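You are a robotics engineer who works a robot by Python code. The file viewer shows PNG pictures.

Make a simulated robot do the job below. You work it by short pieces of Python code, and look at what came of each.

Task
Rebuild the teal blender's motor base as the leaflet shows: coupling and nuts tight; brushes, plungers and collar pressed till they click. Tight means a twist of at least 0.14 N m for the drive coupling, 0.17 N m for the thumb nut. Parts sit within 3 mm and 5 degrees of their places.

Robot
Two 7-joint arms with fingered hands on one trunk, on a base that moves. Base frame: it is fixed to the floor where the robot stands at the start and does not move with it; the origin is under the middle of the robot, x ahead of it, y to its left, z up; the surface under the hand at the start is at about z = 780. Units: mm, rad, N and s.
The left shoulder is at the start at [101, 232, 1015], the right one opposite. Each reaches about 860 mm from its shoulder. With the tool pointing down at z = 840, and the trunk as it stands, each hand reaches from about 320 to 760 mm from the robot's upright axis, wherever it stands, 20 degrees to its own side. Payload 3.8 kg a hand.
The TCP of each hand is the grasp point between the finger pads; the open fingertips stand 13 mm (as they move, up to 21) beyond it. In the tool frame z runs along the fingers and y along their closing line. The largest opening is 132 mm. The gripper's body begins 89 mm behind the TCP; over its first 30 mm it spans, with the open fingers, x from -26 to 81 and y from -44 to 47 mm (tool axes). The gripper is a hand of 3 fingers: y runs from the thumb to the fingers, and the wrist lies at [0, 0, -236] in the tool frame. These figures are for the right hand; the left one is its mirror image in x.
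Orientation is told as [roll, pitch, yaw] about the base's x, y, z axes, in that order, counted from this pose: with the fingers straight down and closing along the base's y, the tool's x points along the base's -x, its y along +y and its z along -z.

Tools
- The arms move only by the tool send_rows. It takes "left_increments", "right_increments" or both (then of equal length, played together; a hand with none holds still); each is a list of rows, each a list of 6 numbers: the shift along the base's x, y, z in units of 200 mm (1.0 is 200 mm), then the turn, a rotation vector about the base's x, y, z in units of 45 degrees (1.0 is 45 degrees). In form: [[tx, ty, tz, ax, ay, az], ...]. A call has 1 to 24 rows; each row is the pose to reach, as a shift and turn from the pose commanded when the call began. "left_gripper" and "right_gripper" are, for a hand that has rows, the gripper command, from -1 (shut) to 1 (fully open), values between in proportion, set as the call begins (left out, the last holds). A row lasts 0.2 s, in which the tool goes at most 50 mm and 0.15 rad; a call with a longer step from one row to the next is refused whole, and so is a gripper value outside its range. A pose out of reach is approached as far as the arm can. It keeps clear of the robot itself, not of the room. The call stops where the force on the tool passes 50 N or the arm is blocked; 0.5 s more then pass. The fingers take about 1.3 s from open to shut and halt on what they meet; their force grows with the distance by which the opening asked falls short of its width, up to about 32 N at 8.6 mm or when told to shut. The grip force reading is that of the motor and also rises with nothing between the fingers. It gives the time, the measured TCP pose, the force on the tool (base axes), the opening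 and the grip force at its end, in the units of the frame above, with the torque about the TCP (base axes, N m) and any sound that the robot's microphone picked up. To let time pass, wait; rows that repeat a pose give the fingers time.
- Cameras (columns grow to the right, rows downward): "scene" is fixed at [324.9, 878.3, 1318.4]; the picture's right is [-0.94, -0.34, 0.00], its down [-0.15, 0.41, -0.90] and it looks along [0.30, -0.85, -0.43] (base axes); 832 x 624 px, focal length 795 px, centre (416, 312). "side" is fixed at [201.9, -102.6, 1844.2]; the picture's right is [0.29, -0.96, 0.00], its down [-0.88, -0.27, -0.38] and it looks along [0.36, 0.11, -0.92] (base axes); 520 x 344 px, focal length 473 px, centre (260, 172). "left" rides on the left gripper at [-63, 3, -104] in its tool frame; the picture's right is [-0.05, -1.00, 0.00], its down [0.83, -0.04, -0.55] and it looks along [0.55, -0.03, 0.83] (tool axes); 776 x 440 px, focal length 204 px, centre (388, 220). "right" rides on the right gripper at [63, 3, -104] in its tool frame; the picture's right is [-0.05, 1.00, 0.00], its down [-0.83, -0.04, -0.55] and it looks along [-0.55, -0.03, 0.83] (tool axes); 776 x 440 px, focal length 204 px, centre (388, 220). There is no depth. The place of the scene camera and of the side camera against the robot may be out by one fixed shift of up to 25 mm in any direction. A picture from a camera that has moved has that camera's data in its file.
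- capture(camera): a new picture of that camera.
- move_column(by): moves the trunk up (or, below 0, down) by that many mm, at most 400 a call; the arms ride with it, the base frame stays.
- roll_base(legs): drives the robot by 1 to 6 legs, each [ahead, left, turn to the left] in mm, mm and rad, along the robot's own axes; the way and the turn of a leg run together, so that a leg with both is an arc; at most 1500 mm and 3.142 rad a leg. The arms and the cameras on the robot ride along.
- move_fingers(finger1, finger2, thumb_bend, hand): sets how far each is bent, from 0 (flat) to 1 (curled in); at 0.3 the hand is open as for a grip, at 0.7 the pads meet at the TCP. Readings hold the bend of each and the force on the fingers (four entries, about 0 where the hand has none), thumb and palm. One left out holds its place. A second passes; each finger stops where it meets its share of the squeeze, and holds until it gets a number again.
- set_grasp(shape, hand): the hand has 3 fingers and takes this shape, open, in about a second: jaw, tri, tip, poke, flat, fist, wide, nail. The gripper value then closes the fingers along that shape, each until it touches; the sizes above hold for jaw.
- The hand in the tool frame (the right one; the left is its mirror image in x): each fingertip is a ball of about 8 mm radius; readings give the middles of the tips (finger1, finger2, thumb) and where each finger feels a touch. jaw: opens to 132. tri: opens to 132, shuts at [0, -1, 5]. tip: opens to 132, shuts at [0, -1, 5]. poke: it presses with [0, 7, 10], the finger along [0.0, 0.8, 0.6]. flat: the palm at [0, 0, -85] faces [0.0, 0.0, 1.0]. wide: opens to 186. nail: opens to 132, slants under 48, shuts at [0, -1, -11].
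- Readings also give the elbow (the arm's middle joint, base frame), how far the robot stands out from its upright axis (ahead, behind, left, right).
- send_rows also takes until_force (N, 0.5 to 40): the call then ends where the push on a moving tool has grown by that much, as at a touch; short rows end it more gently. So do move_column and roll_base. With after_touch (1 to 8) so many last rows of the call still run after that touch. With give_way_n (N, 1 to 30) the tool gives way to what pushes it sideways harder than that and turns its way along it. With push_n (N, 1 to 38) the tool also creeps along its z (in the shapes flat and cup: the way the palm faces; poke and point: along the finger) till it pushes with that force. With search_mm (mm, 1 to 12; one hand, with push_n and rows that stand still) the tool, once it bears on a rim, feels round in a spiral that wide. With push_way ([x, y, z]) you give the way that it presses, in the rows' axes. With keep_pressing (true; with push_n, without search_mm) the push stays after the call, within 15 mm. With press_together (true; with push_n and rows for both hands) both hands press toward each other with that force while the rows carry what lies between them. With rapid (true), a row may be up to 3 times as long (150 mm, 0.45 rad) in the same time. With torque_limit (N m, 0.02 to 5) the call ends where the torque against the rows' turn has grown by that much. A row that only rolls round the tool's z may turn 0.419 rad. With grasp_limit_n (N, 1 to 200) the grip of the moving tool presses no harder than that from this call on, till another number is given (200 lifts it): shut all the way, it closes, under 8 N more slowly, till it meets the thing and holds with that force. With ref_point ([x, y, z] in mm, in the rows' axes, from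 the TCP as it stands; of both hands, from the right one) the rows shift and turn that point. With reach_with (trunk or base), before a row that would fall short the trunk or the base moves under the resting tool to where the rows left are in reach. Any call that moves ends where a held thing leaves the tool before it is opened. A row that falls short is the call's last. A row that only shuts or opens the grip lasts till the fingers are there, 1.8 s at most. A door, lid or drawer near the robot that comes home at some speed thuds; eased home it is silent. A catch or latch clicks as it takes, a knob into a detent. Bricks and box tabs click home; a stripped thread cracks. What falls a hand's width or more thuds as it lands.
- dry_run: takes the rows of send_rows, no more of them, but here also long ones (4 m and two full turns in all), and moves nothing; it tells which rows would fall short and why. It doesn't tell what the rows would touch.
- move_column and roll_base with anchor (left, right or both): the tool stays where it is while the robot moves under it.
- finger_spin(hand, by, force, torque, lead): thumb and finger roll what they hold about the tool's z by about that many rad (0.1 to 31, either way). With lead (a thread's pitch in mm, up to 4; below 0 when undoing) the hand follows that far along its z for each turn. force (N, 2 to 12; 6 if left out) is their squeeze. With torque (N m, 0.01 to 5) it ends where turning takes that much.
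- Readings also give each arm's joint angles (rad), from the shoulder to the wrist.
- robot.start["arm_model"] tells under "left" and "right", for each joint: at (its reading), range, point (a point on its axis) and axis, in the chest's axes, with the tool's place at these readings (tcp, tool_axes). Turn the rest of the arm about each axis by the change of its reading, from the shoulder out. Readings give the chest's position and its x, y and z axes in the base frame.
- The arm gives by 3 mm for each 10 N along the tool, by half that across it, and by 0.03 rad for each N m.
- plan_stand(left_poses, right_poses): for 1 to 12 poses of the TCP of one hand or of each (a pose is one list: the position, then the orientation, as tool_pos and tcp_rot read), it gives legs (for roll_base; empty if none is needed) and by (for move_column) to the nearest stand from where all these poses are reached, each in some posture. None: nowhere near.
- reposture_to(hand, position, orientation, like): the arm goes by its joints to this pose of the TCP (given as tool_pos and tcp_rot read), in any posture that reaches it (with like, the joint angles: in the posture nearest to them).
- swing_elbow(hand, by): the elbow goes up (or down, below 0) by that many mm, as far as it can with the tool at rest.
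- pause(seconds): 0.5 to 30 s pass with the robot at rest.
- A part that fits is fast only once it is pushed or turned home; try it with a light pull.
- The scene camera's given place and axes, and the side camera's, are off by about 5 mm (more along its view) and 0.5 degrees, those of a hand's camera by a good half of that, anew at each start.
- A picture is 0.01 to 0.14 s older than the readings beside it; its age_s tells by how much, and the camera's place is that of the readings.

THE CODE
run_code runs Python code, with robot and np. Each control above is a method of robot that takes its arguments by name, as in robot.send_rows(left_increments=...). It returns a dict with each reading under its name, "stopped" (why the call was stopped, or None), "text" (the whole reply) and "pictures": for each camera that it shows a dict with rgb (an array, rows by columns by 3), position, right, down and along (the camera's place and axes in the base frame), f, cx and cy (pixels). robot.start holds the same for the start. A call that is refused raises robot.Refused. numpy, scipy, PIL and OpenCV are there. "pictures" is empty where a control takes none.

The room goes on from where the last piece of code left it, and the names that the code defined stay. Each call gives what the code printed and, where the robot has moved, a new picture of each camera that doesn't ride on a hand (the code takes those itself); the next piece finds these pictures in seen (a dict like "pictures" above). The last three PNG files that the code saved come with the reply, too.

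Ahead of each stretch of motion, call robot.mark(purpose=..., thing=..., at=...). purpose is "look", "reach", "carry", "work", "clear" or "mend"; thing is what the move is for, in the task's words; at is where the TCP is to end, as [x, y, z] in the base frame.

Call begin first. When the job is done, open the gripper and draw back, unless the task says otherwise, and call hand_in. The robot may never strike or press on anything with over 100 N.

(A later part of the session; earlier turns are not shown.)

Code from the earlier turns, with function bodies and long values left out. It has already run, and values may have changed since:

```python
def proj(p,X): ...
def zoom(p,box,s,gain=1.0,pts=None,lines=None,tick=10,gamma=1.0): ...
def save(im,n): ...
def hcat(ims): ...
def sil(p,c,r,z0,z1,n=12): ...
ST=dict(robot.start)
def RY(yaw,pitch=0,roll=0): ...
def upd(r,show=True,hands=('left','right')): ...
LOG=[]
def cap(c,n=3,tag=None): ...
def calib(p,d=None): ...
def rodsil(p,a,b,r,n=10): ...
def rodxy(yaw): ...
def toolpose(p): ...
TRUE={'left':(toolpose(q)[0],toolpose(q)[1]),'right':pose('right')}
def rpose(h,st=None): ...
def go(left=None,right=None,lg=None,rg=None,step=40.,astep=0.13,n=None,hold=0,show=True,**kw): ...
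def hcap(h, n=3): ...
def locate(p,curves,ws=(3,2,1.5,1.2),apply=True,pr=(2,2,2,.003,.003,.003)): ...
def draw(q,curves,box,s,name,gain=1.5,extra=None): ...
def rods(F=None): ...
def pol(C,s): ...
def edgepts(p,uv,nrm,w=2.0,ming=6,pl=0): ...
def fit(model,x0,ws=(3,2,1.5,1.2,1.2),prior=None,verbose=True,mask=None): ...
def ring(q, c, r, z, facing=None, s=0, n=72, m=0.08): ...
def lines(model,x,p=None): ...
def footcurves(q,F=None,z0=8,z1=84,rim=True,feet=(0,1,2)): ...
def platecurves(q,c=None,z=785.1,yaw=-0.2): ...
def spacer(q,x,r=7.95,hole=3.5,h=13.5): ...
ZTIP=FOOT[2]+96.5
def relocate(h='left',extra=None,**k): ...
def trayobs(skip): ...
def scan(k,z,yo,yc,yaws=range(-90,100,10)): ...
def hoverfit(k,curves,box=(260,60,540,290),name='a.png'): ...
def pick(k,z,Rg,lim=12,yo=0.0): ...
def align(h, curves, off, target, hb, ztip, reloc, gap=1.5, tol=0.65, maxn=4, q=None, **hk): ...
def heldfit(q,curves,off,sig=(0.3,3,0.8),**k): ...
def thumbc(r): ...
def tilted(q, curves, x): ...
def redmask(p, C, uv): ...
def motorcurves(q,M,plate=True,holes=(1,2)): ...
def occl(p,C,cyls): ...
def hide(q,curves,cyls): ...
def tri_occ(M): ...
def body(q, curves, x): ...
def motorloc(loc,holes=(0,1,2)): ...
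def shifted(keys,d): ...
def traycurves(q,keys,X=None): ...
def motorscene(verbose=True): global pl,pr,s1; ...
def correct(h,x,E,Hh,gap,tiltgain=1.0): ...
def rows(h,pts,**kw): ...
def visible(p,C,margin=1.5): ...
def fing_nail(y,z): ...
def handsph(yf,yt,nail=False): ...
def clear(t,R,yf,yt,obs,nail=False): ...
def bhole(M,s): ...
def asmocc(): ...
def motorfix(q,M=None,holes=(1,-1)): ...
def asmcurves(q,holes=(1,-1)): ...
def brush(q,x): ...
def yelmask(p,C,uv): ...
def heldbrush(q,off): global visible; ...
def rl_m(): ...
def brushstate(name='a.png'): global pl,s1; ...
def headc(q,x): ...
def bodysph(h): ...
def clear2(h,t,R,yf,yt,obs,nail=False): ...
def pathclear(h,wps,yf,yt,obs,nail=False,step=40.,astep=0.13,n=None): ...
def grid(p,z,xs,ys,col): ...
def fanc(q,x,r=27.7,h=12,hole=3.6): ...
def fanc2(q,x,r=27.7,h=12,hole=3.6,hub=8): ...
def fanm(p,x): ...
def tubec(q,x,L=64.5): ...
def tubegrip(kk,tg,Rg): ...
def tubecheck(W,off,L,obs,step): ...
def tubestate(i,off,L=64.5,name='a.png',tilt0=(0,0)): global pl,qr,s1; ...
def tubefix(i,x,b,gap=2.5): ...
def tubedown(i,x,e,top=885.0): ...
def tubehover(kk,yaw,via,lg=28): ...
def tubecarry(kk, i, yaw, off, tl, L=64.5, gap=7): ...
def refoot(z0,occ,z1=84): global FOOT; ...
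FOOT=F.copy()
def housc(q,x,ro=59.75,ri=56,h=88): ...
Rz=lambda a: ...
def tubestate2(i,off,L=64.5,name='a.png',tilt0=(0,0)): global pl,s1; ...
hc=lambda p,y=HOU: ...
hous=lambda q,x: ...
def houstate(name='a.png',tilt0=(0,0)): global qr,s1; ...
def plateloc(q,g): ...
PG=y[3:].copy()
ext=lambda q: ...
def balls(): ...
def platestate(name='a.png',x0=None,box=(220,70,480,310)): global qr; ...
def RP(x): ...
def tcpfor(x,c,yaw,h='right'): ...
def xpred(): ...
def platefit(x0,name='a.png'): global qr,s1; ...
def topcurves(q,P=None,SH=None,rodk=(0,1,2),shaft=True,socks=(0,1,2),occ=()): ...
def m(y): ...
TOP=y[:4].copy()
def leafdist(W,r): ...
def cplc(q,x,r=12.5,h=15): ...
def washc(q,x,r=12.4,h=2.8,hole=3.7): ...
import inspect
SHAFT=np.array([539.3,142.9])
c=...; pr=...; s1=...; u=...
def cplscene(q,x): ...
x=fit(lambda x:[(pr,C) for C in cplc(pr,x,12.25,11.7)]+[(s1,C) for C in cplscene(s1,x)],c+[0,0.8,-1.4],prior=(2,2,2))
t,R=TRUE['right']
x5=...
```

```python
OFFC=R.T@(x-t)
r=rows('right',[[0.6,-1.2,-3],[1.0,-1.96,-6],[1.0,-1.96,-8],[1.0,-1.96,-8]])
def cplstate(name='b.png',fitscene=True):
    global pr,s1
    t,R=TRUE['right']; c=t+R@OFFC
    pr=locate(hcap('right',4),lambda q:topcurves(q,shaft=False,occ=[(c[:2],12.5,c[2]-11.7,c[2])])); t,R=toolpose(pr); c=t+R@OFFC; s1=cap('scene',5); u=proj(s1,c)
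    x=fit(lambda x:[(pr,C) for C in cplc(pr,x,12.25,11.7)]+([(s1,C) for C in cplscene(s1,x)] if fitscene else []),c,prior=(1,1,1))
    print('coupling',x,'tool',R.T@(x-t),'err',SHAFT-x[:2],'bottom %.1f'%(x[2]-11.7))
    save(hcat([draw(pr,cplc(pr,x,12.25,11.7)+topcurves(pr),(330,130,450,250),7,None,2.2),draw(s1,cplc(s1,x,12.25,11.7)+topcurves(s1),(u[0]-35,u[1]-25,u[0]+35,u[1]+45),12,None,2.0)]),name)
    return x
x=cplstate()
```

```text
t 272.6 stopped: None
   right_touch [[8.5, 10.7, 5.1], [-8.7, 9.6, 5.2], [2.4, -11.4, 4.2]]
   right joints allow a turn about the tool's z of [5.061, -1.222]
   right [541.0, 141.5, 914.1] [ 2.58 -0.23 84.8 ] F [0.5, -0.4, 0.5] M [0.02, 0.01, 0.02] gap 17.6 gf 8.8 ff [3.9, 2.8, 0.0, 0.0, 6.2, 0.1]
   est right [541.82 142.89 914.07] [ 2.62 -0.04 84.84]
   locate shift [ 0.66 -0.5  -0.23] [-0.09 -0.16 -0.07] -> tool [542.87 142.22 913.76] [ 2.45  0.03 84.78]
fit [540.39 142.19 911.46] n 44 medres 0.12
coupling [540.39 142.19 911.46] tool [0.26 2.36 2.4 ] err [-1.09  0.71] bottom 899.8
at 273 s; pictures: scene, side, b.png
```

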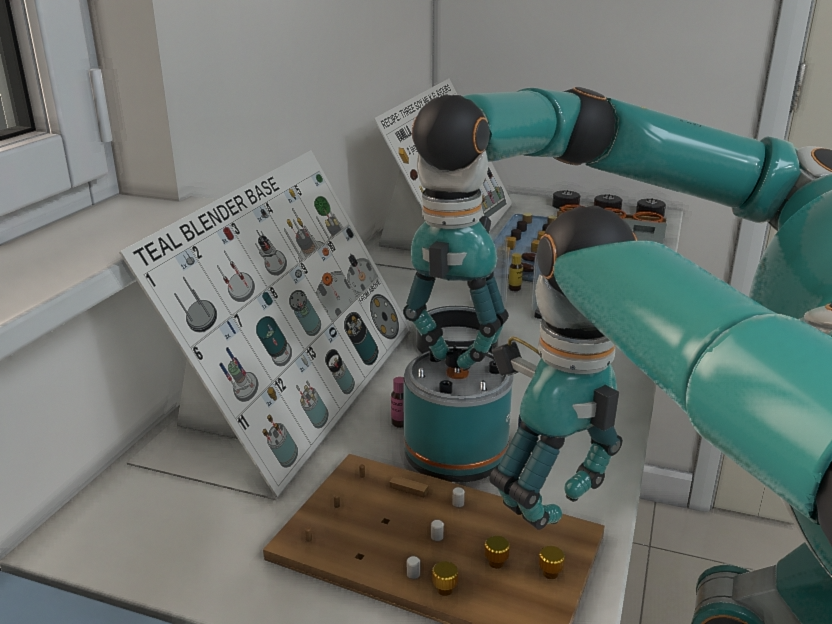

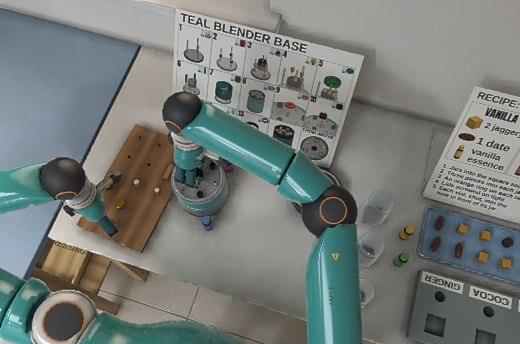

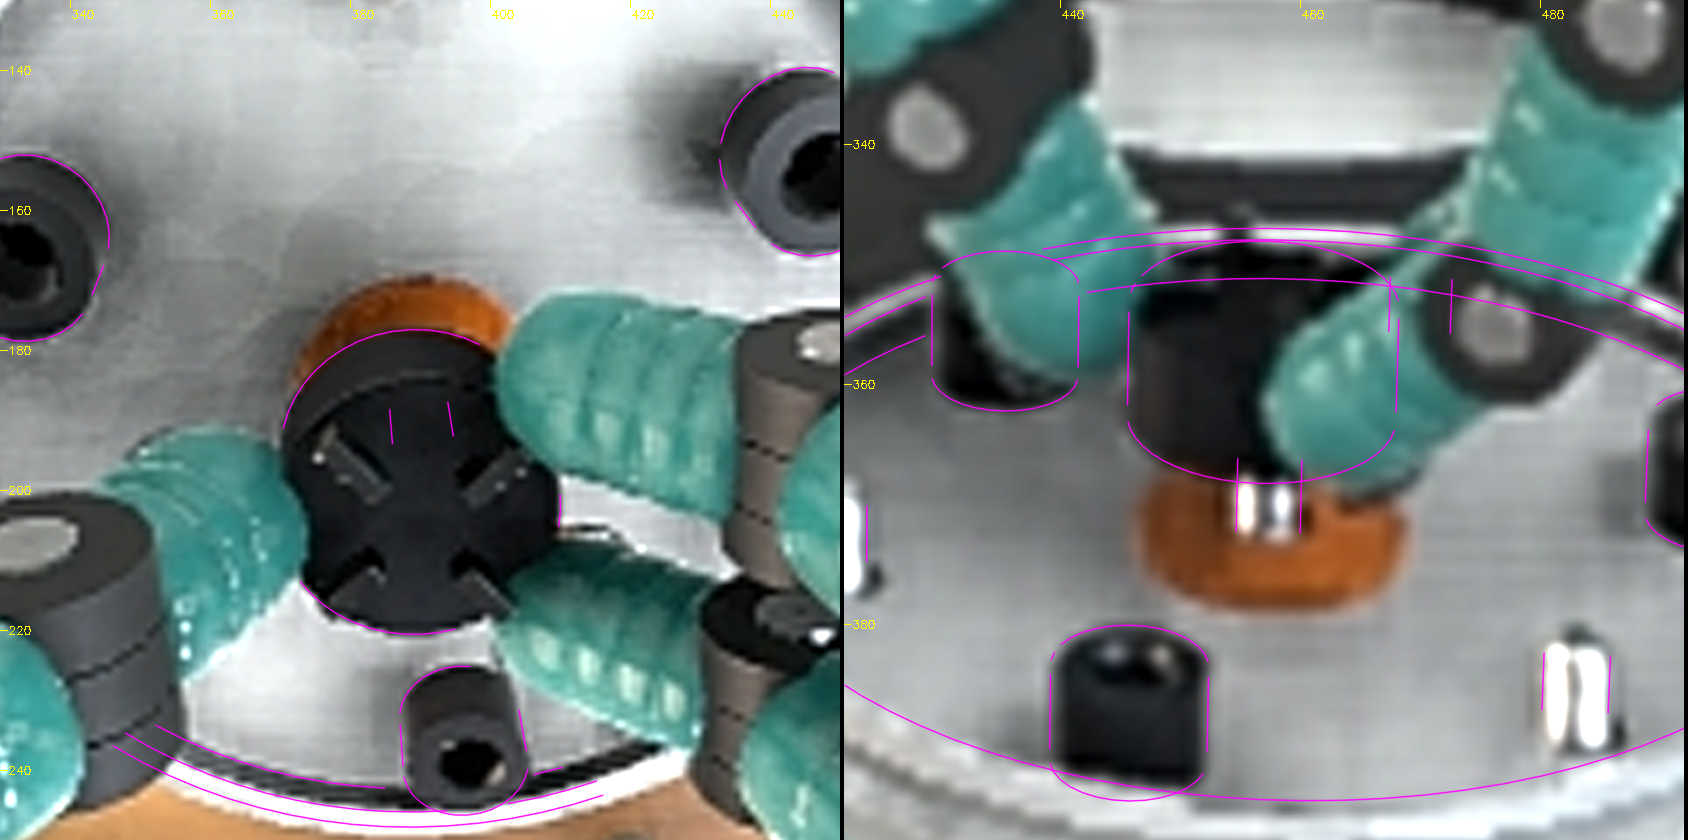

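```python
r=rows('right',[[-0.7,0.45,-0.7]]+[[-0.7,0.45,-0.7-0.8*(i+1)] for i in range(12)],until_force=2.5)
x=cplstate()
```

```text
t 274.9 stopped: stopped in row 9 (right hand): the force on the tool changed by as much as was asked; the commanded pose now lies on the row's line, as far along as the tool got
   right_touch [[7.8, 12.3, 4.5], [-7.5, 9.8, 4.1], [1.8, -10.6, 3.7]]
   right joints allow a turn about the tool's z of [5.061, -1.222]
   stopped in row 9 (right hand) the force on the tool changed by as much as was asked; the commanded pose now lies on the row's line, as far along as the tool got
   right [541.5, 142.4, 909.5] [ 2.58 -0.23 84.8 ] F [-0.1, -1.0, -0.3] M [0.03, 0.01, 0.02] gap 17.6 gf 11.0 ff [5.4, 3.9, 0.0, 0.1, 8.1, 0.0]
   est right [541.5 142.4 909.5] [ 2.45  0.03 84.78]
   locate shift [ 0.62  0.39 -1.08] [-0.01 -0.05  0.  ] -> tool [542.22 142.77 908.4 ] [ 2.41  0.04 84.78]
fit [539.35 142.79 906.1 ] n 37 medres 0.13
coupling [539.35 142.79 906.1 ] tool [0.25 2.76 2.42] err [-0.05  0.11] bottom 894.4
at 275 s; pictures: scene, side, b.png
```

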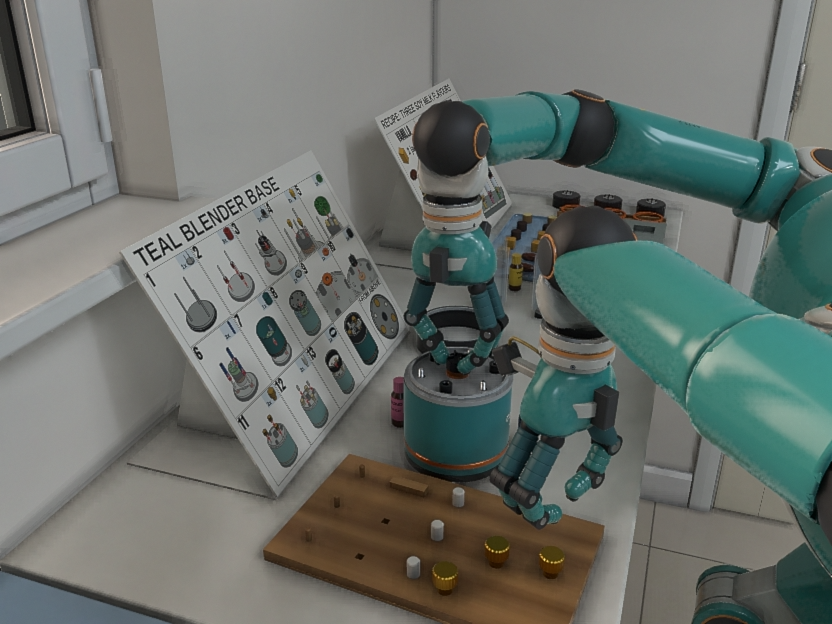

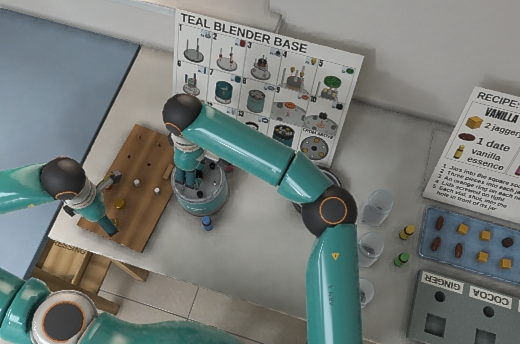

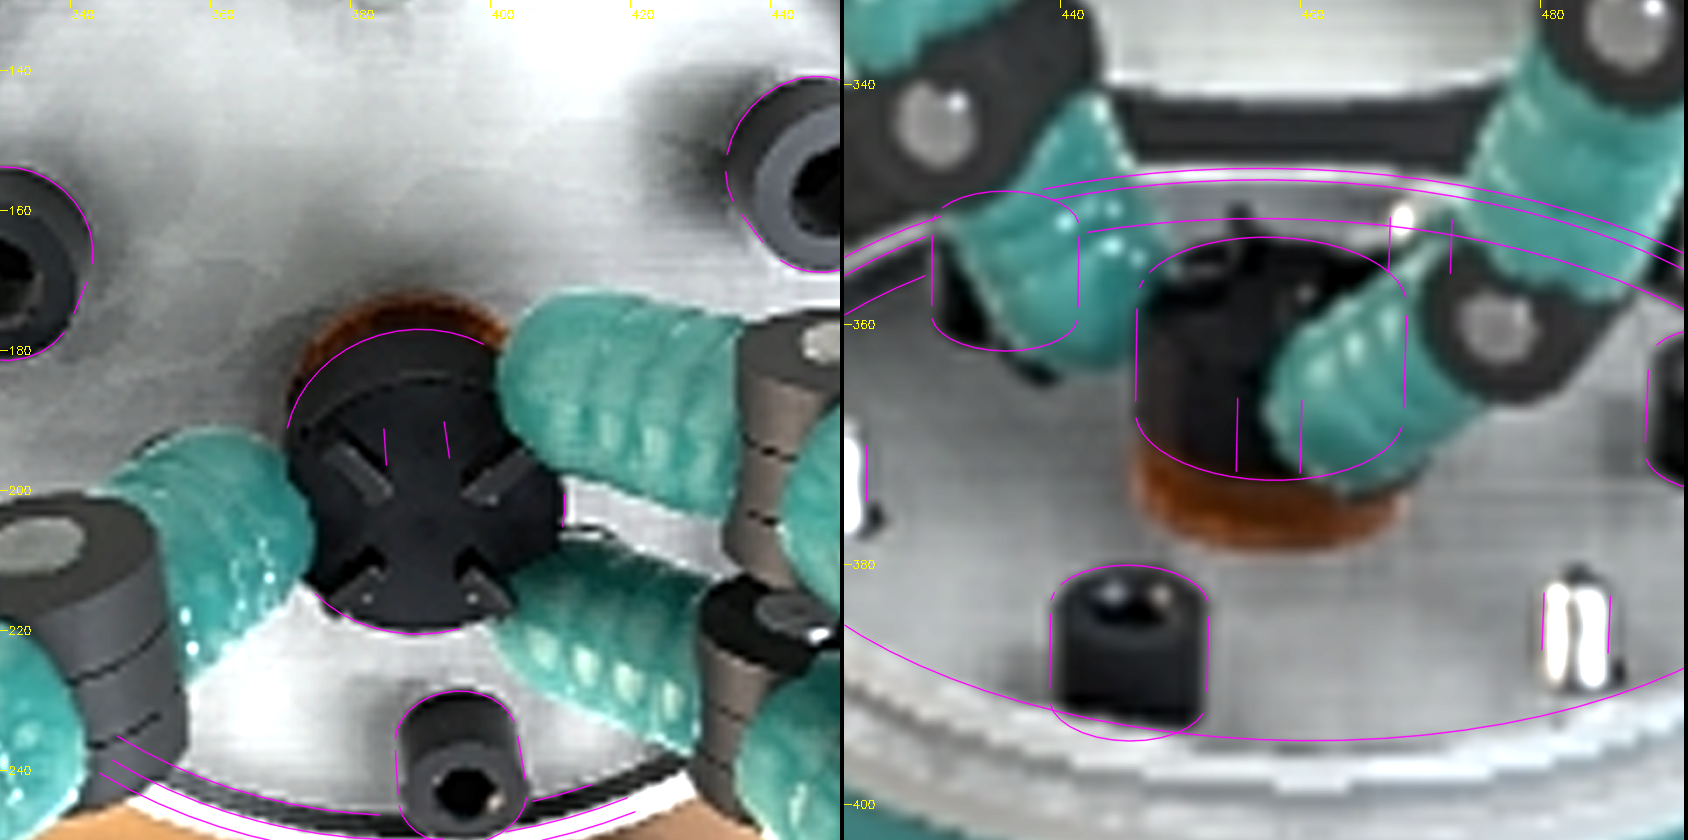

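```python
x0c=x.copy()
robot.mark(purpose='work',thing='drive coupling',at=[542.2,142.8,903.6])
p_before=np.array(ST['right_tool_pos'])
r=robot.finger_spin(hand='right',by=6.28,force=6,torque=0.1,lead=1.5); print(r['text']); upd(r,True,['right'])
TRUE['right']=(TRUE['right'][0]+np.array(r['right_tool_pos'])-p_before,rpose('right')[1])
x=cplstate()
```

```text
time_s: 293.9
left_tool_pos: [397.1, 312.5, 871.5]
left_tcp_rot: [0.033, 0.002, -0.581]
left_wrist_force: [1.0, 0.5, 0.8]
left_mean force: [-0.02, 0.03, 0.11]
left_moment: [0.0, 0.02, -0.02]
left_finger_gap: 22.5
left_grip_force: 0.1
left_shape: nail
left_bend: [0.69, 0.69, 0.53]
left_finger forces: [0.1, 0.0, 0.0, 0.0, 0.1, 0.0]
left_fingertips: [[-12.6, 19.1, -11.0], [11.5, 19.0, -10.1], [-0.8, -20.5, -11.6]]
left_joint angles: [1.991, 2.0, -1.122, 2.503, -1.183, 1.552, -1.15]
left_elbow: [210.6, 541.0, 1107.6]
right_tool_pos: [541.1, 143.2, 908.6]
right_tcp_rot: [-0.04, 0.005, -1.593]
right_wrist_force: [0.0, 0.3, 0.2]
right_mean force: [0.45, -0.2, 0.52]
right_moment: [-0.02, 0.03, 0.0]
right_finger_gap: 26.2
right_grip_force: 0.0
right_shape: tip
right_bend: [0.62, 0.62, 0.62]
right_finger forces: [0.1, 0.0, 0.0, 0.0, 0.1, 0.1]
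right_fingertips: [[12.2, 20.8, 4.8], [-11.1, 20.7, 5.9], [0.0, -21.8, 3.6]]
right_joint angles: [2.269, 0.271, -1.033, 1.185, 1.607, -1.869, 1.454]
right_elbow: [476.4, -135.5, 1056.8]
trunk travel left (down, up): [-305.0, 177.0]
robot x, y, heading: [70.8, 1.4, 0.003]
stands out: [531.0, 288.0, 615.0, 309.0]
chest position: [125.1, 0.7, 1008.1]
chest axes: [[0.8467, 0.0, -0.532], [0.0, 1.0, 0.0], [0.532, 0.0, 0.8467]]
fingers rolled: 6.283
strokes: 3
t 293.9 stopped: None
   left_mean force [-0.02, 0.03, 0.11]
   right_mean force [0.45, -0.2, 0.52]
   fingers rolled 6.283
   strokes 3
   right [541.1, 143.2, 908.6] [ -2.29   0.29 -91.27] F [0.0, 0.3, 0.2] M [-0.02, 0.03, 0.0] gap 26.2 gf 0.0 ff [0.1, 0.0, 0.0, 0.0, 0.1, 0.1]
   locate shift [-1.74 -0.77  0.6 ] [ 0.15 -0.02  0.41] -> tool [540.53 143.01 907.93] [ -2.27   0.44 -90.87]
fit [542.53 145.09 909.4 ] n 31 medres 0.51
coupling [542.53 145.09 909.4 ] tool [ 2.12  1.91 -1.53] err [-3.23 -2.19] bottom 897.7
at 294 s; pictures: scene, side, b.png
```

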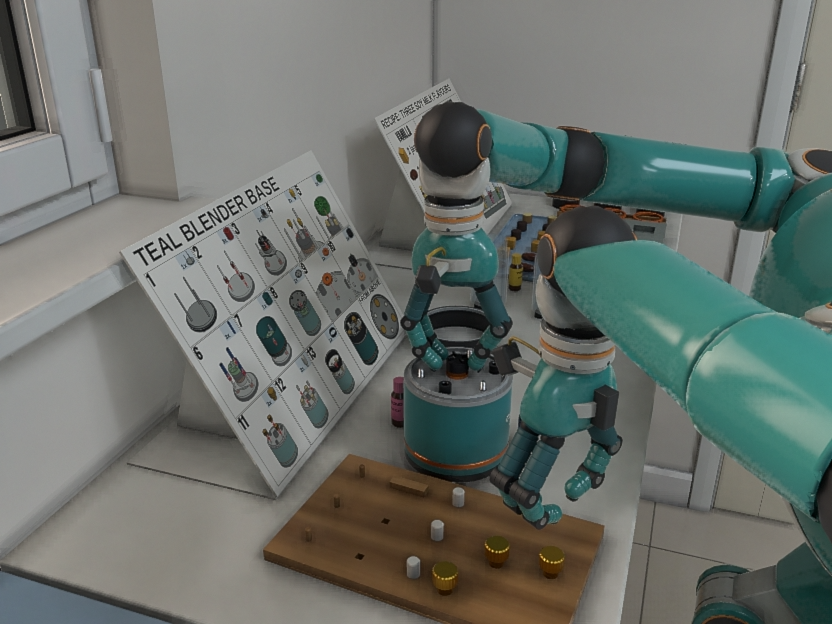

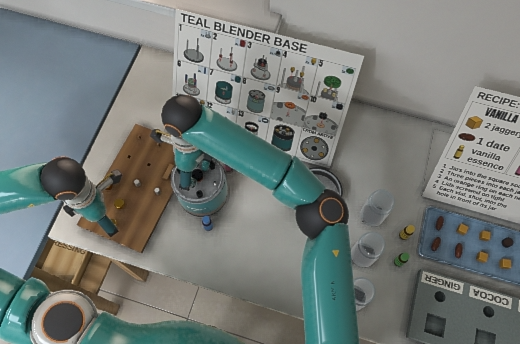

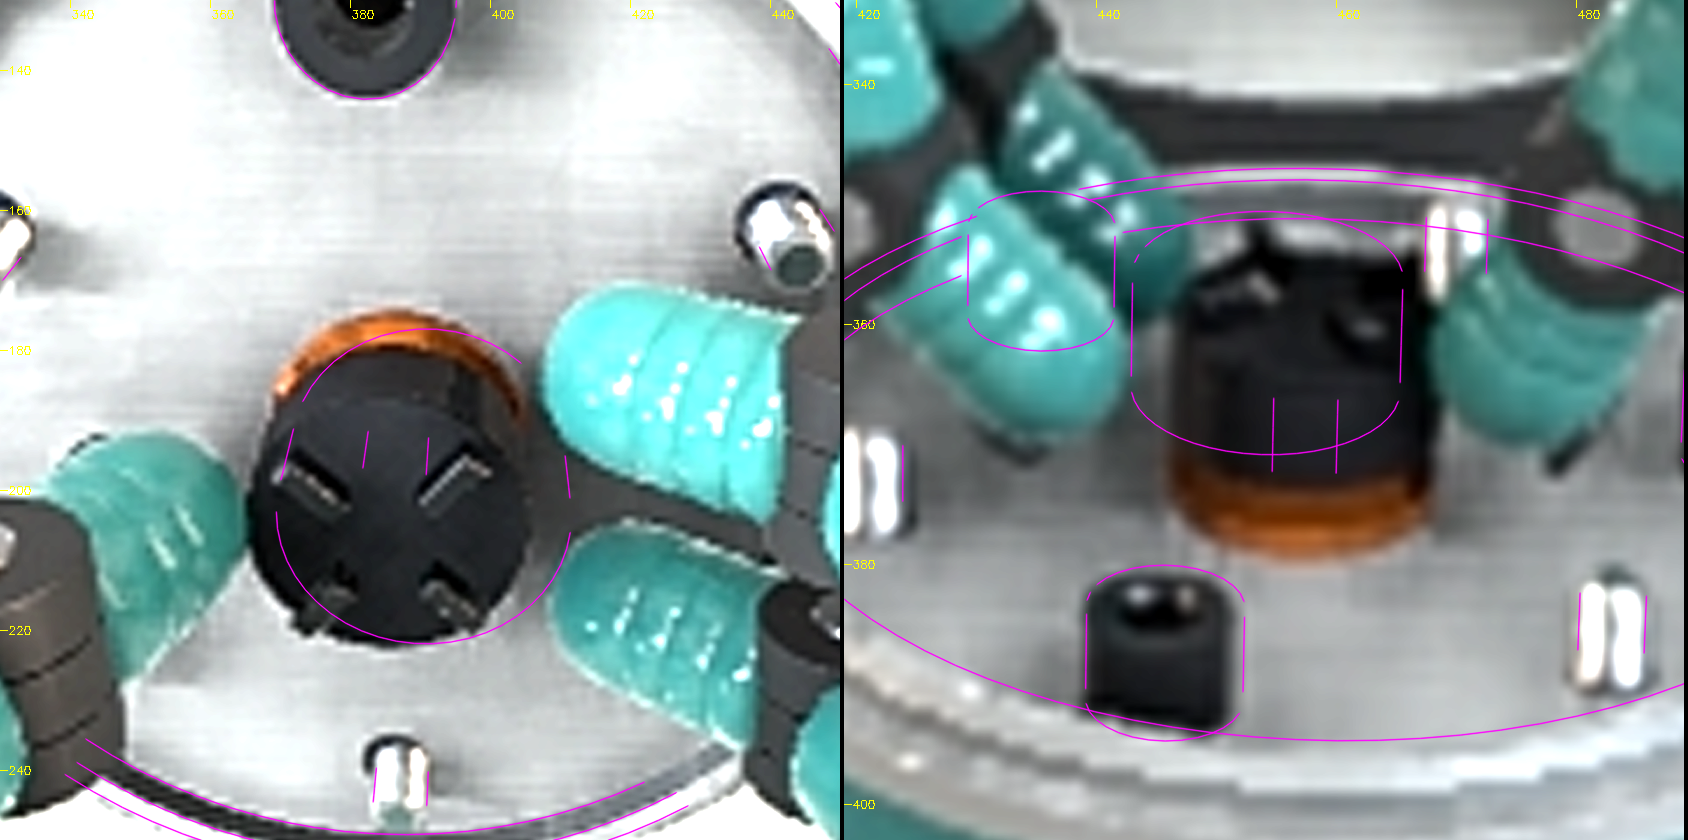

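```python
def refit_top(s1,ph=None,**k):
    # plate pose from the scene picture
    def m(x):
        P=np.array([x[0],x[1],TOP[2],x[2]]); return [(s1,C) for C in topc2(s1,P,**k)]
    return fit(m,[TOP[0],TOP[1],TOP[3]],prior=(2,2,3))
def topc2(q,P,socks=(0,),rodk=(0,1),occ=()):
    Ro,ro,ri,hr,Rs,rs,hs,rh,rc=PG; c=P[:2]; z=P[2]; sk=rodxy(P[3]+60)+c
    Rd=Rz(P[3]-TOP0[3])[:2,:2]; rd=(RODS0-TOP0[:2])@Rd.T+c
    o=[ring(q,c,ro,z+hr,False,-1,90),ring(q,c,ri,z+hr,False,1,90),ring(q,c,ri,z,False,-1,90),ring(q,c,ri,z+hr,True,1,90)]
    for i in socks: o+=[ring(q,sk[i],rs,z+hs,False,1,30),ring(q,sk[i],rs,z,True,1,30)]+sil(q,sk[i],rs,z+1,z+hs-1,5)
    for i in rodk: o+=rodsil(q,[*rd[i],z+1.5],[*rd[i],ZTIP-1.5],2.93,6)
    return hide(q,o,[(kk,6.4,z+0.3,z+hs-0.3) for kk in sk]+list(occ))
TOP0=TOP.copy(); RODS0=np.array(rods()).copy(); SHAFT0=SHAFT.copy(); FOOT0=FOOT.copy()
sc=[p for p in LOG if p['cam']=='scene']
for p in sc[-5:]:
    p=calib(p); print(p['st']['time_s'],refit_top(p))
# image difference of the housing between before and after
a,b=calib(sc[-2]),calib(sc[-1])
box=(395,340,525,490)
A=zoom(a,box,6,1.5);B=zoom(b,box,6,1.5); D=np.clip(128+2*(B.astype(int)-A),0,255).astype(np.uint8)
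save(hcat([B,D]),'a.png')
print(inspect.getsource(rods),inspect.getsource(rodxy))
```

```text
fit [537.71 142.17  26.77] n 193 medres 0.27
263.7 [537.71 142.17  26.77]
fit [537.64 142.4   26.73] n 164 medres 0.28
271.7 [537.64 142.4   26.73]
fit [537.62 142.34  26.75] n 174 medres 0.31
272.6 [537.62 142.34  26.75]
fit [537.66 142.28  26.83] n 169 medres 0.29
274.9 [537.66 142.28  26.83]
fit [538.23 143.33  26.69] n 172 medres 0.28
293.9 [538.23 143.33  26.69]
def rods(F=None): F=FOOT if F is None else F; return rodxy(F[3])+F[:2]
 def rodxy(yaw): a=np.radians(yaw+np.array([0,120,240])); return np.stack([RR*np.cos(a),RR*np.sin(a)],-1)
at 294 s; pictures: a.png
```

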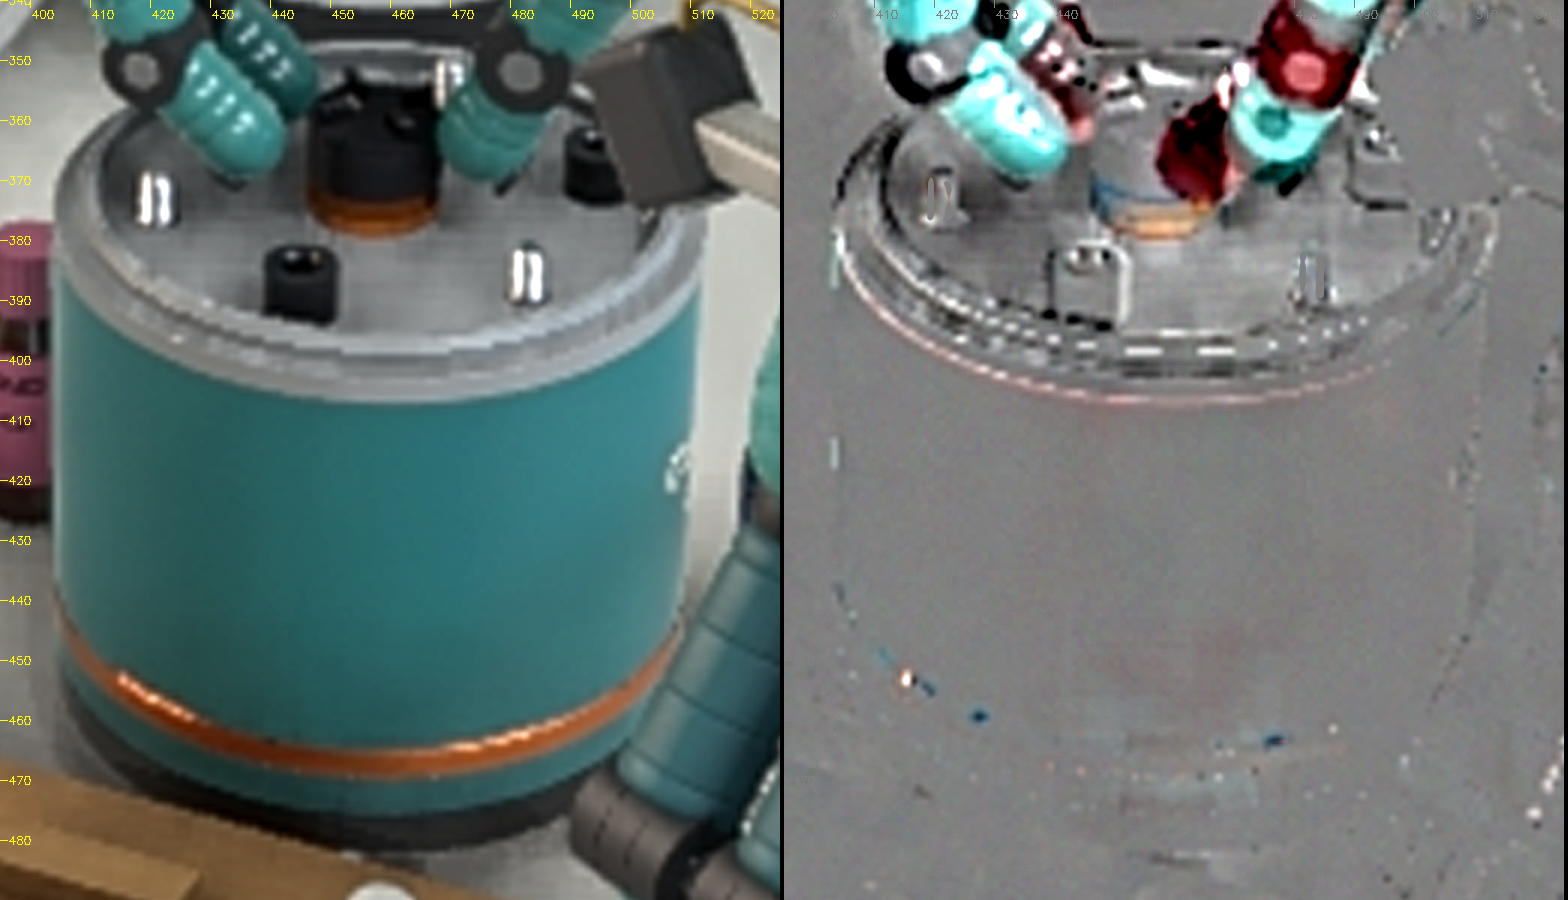

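```python
TOP=TOP0+np.array([0.57,1.03,0,-0.1])
def cplfull(q,x): return [ring(q,x[:2],12.25,x[2]-11.7,True,1,48)]+sil(q,x[:2],12.25,x[2]-10.7,x[2]-2,6)
pr=locate(hcap('right',4),lambda q:topcurves(q,shaft=False,occ=[(SHAFT,13,889,907)]),pr=(2,2,2,.003,.003,.006)); t,R=toolpose(pr); s1=cap('scene',5)
x=fit(lambda x:[(pr,C) for C in cplc(pr,x,12.25,11.7)]+[(s1,C) for C in cplfull(s1,x)],[539.3,143.3,904.8],prior=(2,2,2))
print('coupling',x,'tool',R.T@(x-t),'bottom %.1f'%(x[2]-11.7)); u=proj(s1,x)
save(hcat([draw(pr,cplc(pr,x,12.25,11.7)+topcurves(pr,shaft=False),(310,110,470,260),6,None,1.6),draw(s1,cplc(s1,x,12.25,11.7)+topcurves(s1,shaft=False),(u[0]-35,u[1]-25,u[0]+35,u[1]+45),12,None,2.0)]),'b.png')
print(r['text'][-300:], r.keys())
```

```text
locate shift [ 0.56  0.98 -0.05] [-0.01 -0.05 -0.17] -> tool [540.99 144.01 907.87] [ -2.22   0.43 -91.03]
fit [539.47 143.05 905.14] n 79 medres 0.16
coupling [539.47 143.05 905.14] tool [-1.   -1.4   2.78] bottom 893.4
bow: [476.4, -135.5, 1056.8]
trunk travel left (down, up): [-305.0, 177.0]
robot x, y, heading: [70.8, 1.4, 0.003]
stands out: [531.0, 288.0, 615.0, 309.0]
chest position: [125.1, 0.7, 1008.1]
chest axes: [[0.8467, 0.0, -0.532], [0.0, 1.0, 0.0], [0.532, 0.0, 0.8467]]
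fingers rolled: 6.283
strokes: 3 dict_keys(['stopped', 'text', 'time_s', 'left_tool_pos', 'left_tcp_rot', 'left_wrist_force', 'left_mean force', 'left_moment', 'left_finger_gap', 'left_grip_force', 'left_shape', 'left_bend', 'left_finger forces', 'left_fingertips', 'left_joint angles', 'left_elbow', 'right_tool_pos', 'right_tcp_rot', 'right_wrist_force', 'right_mean force', 'right_moment', 'right_finger_gap', 'right_grip_force', 'right_shape', 'right_bend', 'right_finger forces', 'right_fingertips', 'right_joint angles', 'right_elbow', 'trunk travel left (down, up)', 'robot x, y, heading', 'stands out', 'chest position', 'chest axes', 'fingers rolled', 'strokes', 'pictures'])
at 294 s; pictures: b.png
```

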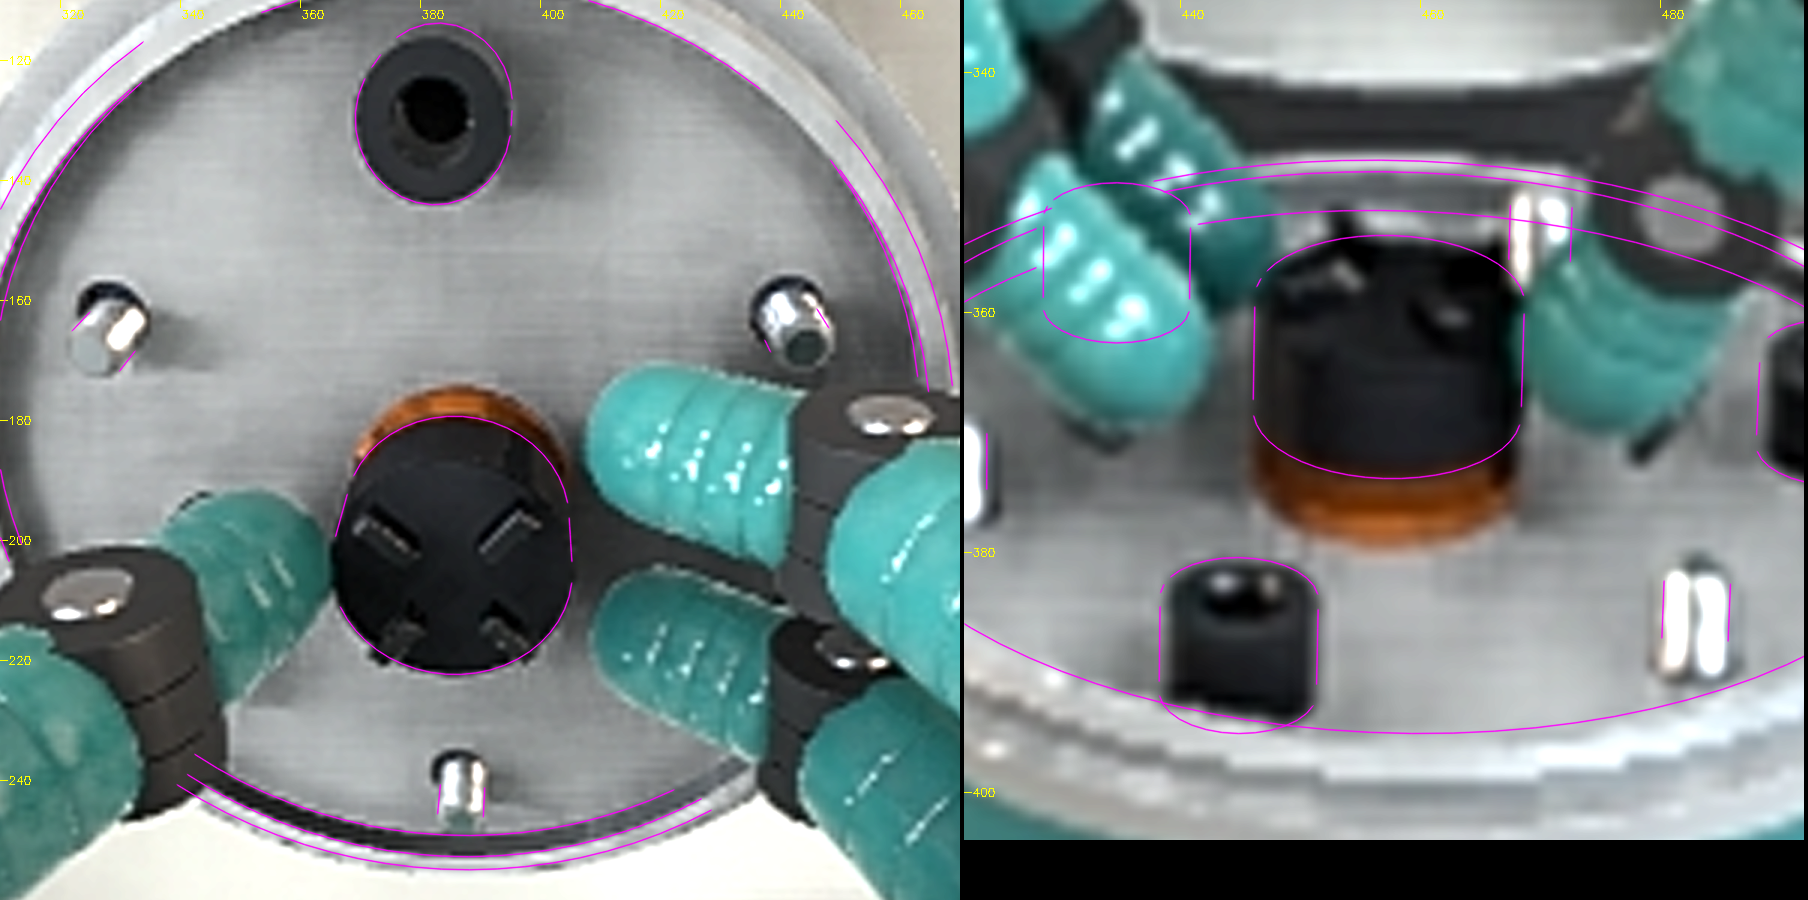

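```python
CPL=x.copy()
tt=np.r_[CPL[:2],CPL[2]+2.0]
r=go(right=[(tt,RY(-91,0,0))],n=2,hold=1)
pr=locate(hcap('right',4),lambda q:topcurves(q,shaft=False,occ=[(SHAFT,13,889,907)])); t,R=toolpose(pr)
x=fit(lambda x:[(pr,C) for C in cplc(pr,x,12.25,11.7)],CPL,prior=(1,1,0.2)); print('in tool',R.T@(x-t))
```

```text
t 294.8 stopped: None
   right joints allow a turn about the tool's z of [1.571, -4.363]
   right [538.4, 142.9, 908.3] [ -0.4   -0.34 -91.33] F [0.7, -0.3, -0.1] M [0.0, -0.02, 0.0] gap 26.2 gf 0.1 ff [0.0, 0.0, 0.0, 0.0, 0.0, 0.1]
   est right [539.46 143.05 907.15] [ -0.  -0. -91.]
   locate shift [-0.29  0.02 -0.62] [-0.1   0.07 -0.11] -> tool [538.91 142.89 906.65] [ -0.07  -0.11 -91.11]
fit [539.45 143.38 905.84] n 53 medres 0.13
in tool [0.5  0.54 0.81]
at 295 s; pictures: scene, side
```

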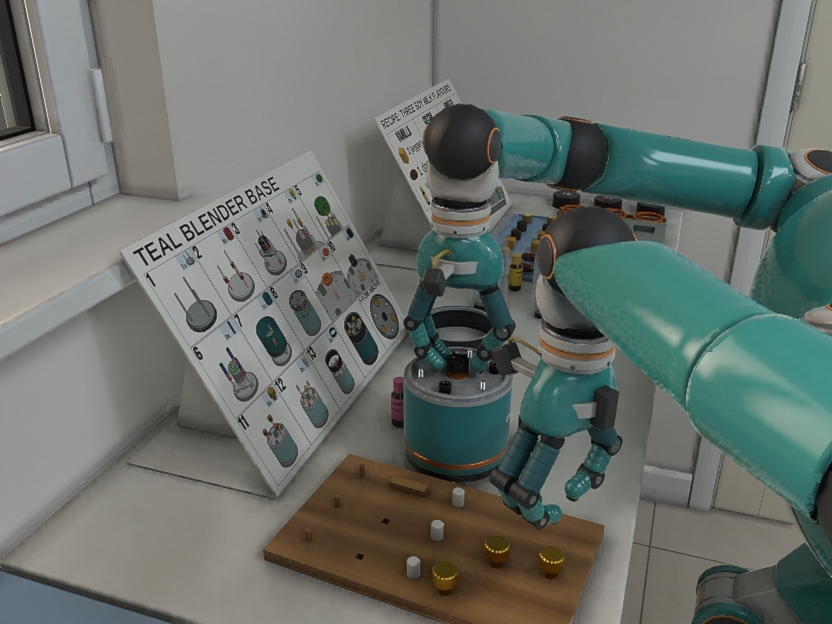

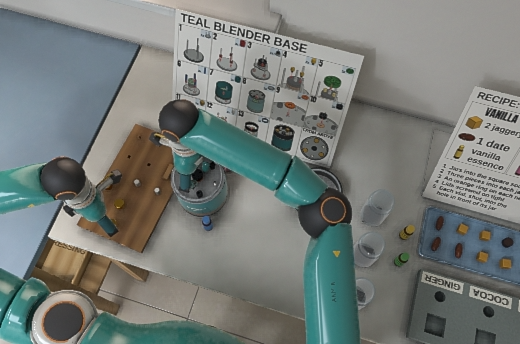

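```python
def spin(h,**k):
    p0=np.array(ST[h+'_tool_pos']); r=robot.finger_spin(hand=h,**k); upd(r,True,[h])
    print([l for l in r['text'].split('\n') if not any(l.startswith(s) for s in('left_','right_','trunk','robot x','stands','chest','time_s'))], r[h+'_joint angles'])
    TRUE[h]=(TRUE[h][0]+np.array(r[h+'_tool_pos'])-p0,rpose(h)[1]); return r
def cplmeas(z0,name='b.png'):
    global pr,s1
    pr=locate(hcap('right',4),lambda q:topcurves(q,shaft=False,occ=[(SHAFT,13,889,z0+2)]),pr=(2,2,2,.004,.004,.008)); t,R=toolpose(pr); s1=cap('scene',5)
    print('plate',refit_top(s1))
    x=fit(lambda x:[(pr,C) for C in cplc(pr,x,12.25,11.7)],[*CPL[:2],z0],prior=(1,1,2))
    print('coupling',x,'tool',R.T@(x-t),'bottom %.1f'%(x[2]-11.7)); u=proj(s1,x)
    save(hcat([draw(pr,cplc(pr,x,12.25,11.7)+topcurves(pr,shaft=False),(310,110,470,260),6,None,1.6),draw(s1,cplc(s1,x,12.25,11.7)+topcurves(s1,shaft=False),(u[0]-35,u[1]-25,u[0]+35,u[1]+45),12,None,2.0)]),name)
    return x
r=spin('right',by=26,force=6,torque=0.1,lead=1.0)
x=cplmeas(TRUE['right'][0][2]-1.3)
```

```text
t 369.6 stopped: the twist at the wrist rose to the torque asked for
   left_mean force [0.06, 0.05, -0.11]
   right_mean force [-0.05, 0.26, 0.56]
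   fingers rolled 19.338
   strokes 8
   right [539.1, 143.6, 901.6] [ -0.92  -0.23 -77.86] F [-0.7, -0.1, -0.1] M [0.0, -0.03, 0.0] gap 27.2 gf 0.1 ff [0.0, 0.1, 0.0, 0.0, 0.1, 0.0]
['fingers rolled: 19.338', 'strokes: 8', 'stopped: the twist at the wrist rose to the torque asked for'] [2.162, 0.19, -0.848, 1.21, 1.388, -2.011, 1.229]
   locate shift [0.33 0.08 1.51] [ 0.16 -0.01 -0.63] -> tool [539.25 143.89 901.29] [ -0.88  -0.07 -78.5 ]
fit [538.75 143.    27.18] n 167 medres 0.30
plate [538.75 143.    27.18]
fit [537.8  143.24 903.31] n 52 medres 0.12
coupling [537.8  143.24 903.31] tool [-0.35 -1.58 -2.  ] bottom 891.6
at 370 s; pictures: scene, side, b.png
```

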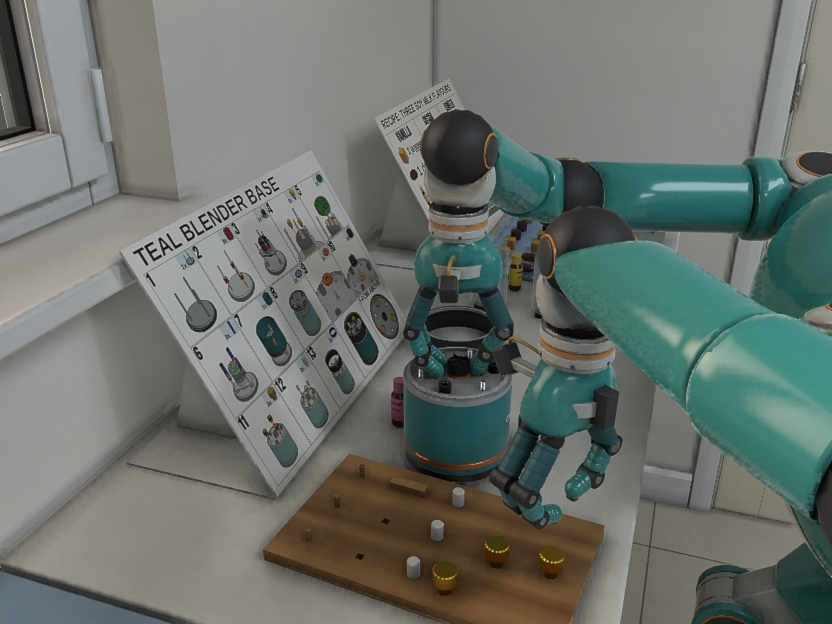

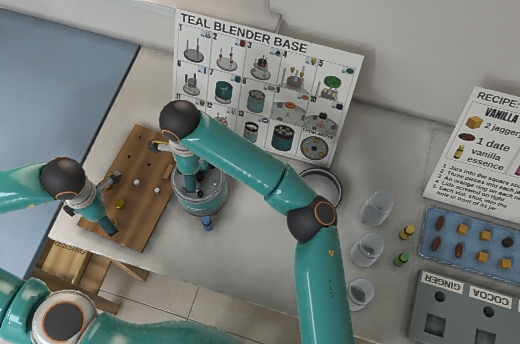

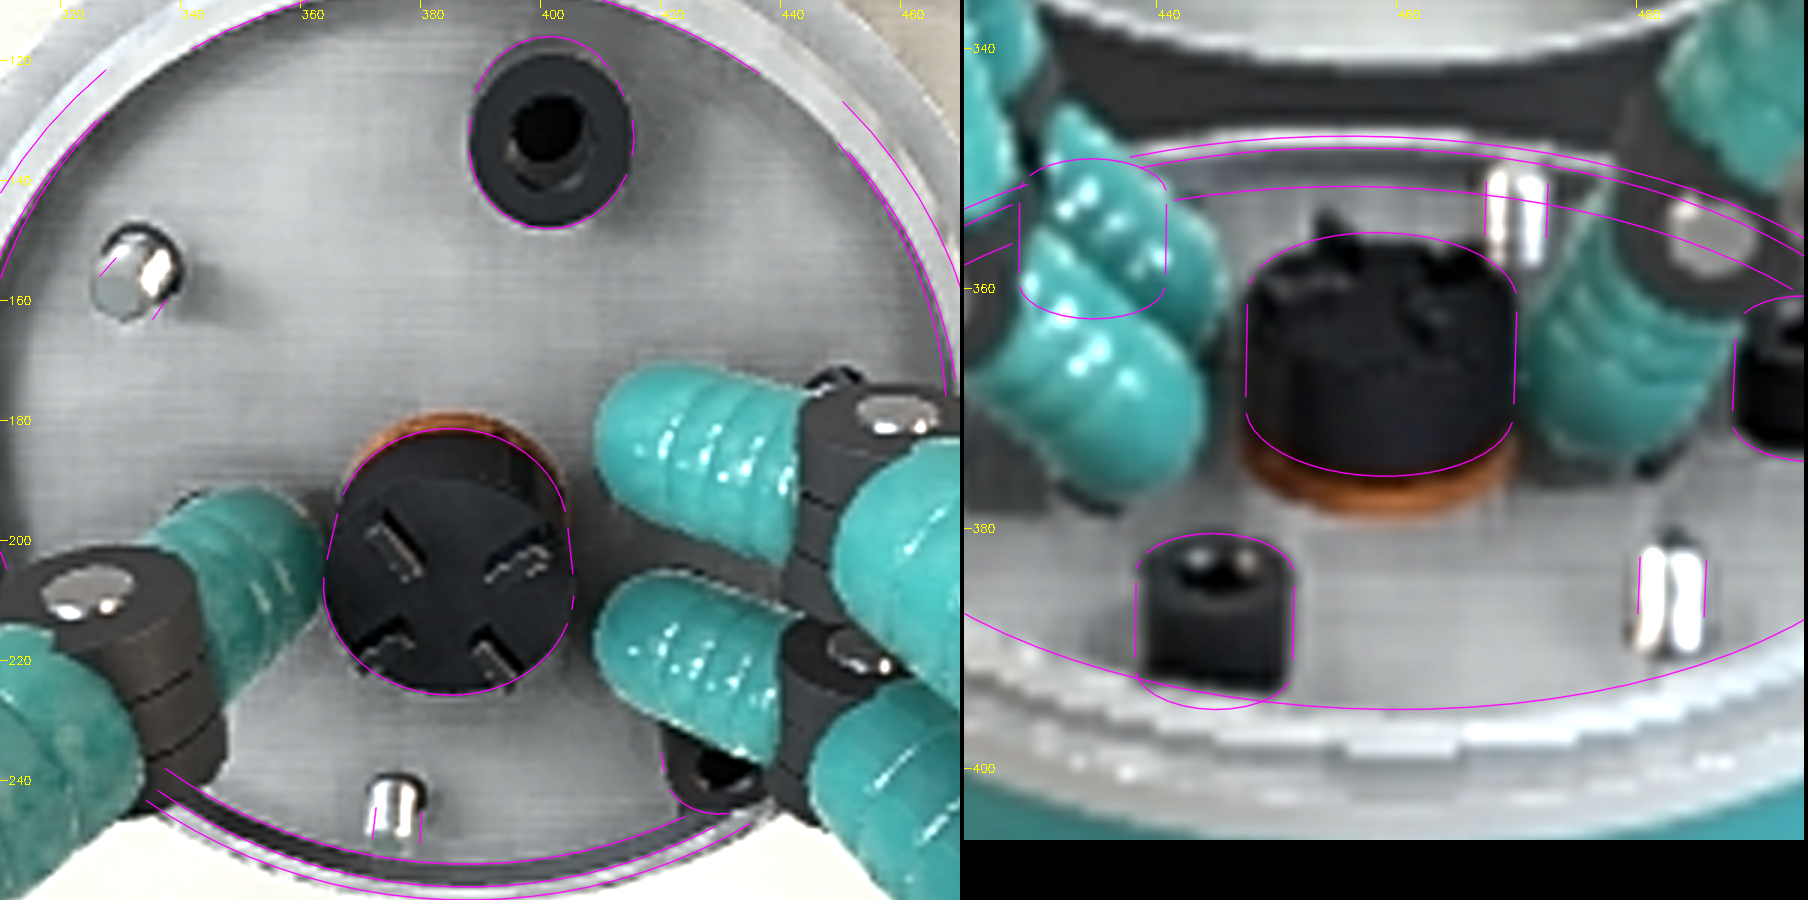

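```python
print(ST['right_elbow'],ST['right_joint angles'],ST['chest position'])
def washe(q,w,r=12.6,z0=886.76): 
    C=ring(q,w[:2],r,z0,True,0,60,m=0.3); return [C]
def m(y): return [(pr,C) for C in cplc(pr,y[:3],12.25,11.7)]+[(s1,C) for C in cplfull(s1,y[:3])]+[(pr,C) for C in washe(pr,y[3:])]+[(s1,C) for C in washe(s1,y[3:])]
y=fit(m,np.r_[x,538.3,143.4],prior=(2,2,2,2,2),ws=(1.5,1.2,1,1))
u=proj(s1,y[:3])
W3=lambda q:washe(q,y[3:])+[ring(q,y[3:],12.6,889.56,True,0,60,m=0.3)]
save(hcat([zoom(pr,(362,172,412,202),18,1.8),zoom(s1,(443,360,473,385),22,2.2)]),'a.png')
save(hcat([draw(pr,cplc(pr,y[:3],12.25,11.7)+W3(pr),(362,172,412,202),18,None,1.8),draw(s1,cplc(s1,y[:3],12.25,11.7)+W3(s1),(443,360,473,385),22,None,2.2)]),'b.png')
```

```text
[474.5, -122.8, 1021.4] [2.162, 0.19, -0.848, 1.21, 1.388, -2.011, 1.229] [125.4, 0.1, 1006.8]
fit [537.82 142.78 902.38 538.11 142.4 ] n 128 medres 0.19
at 370 s; pictures: a.png, b.png
```

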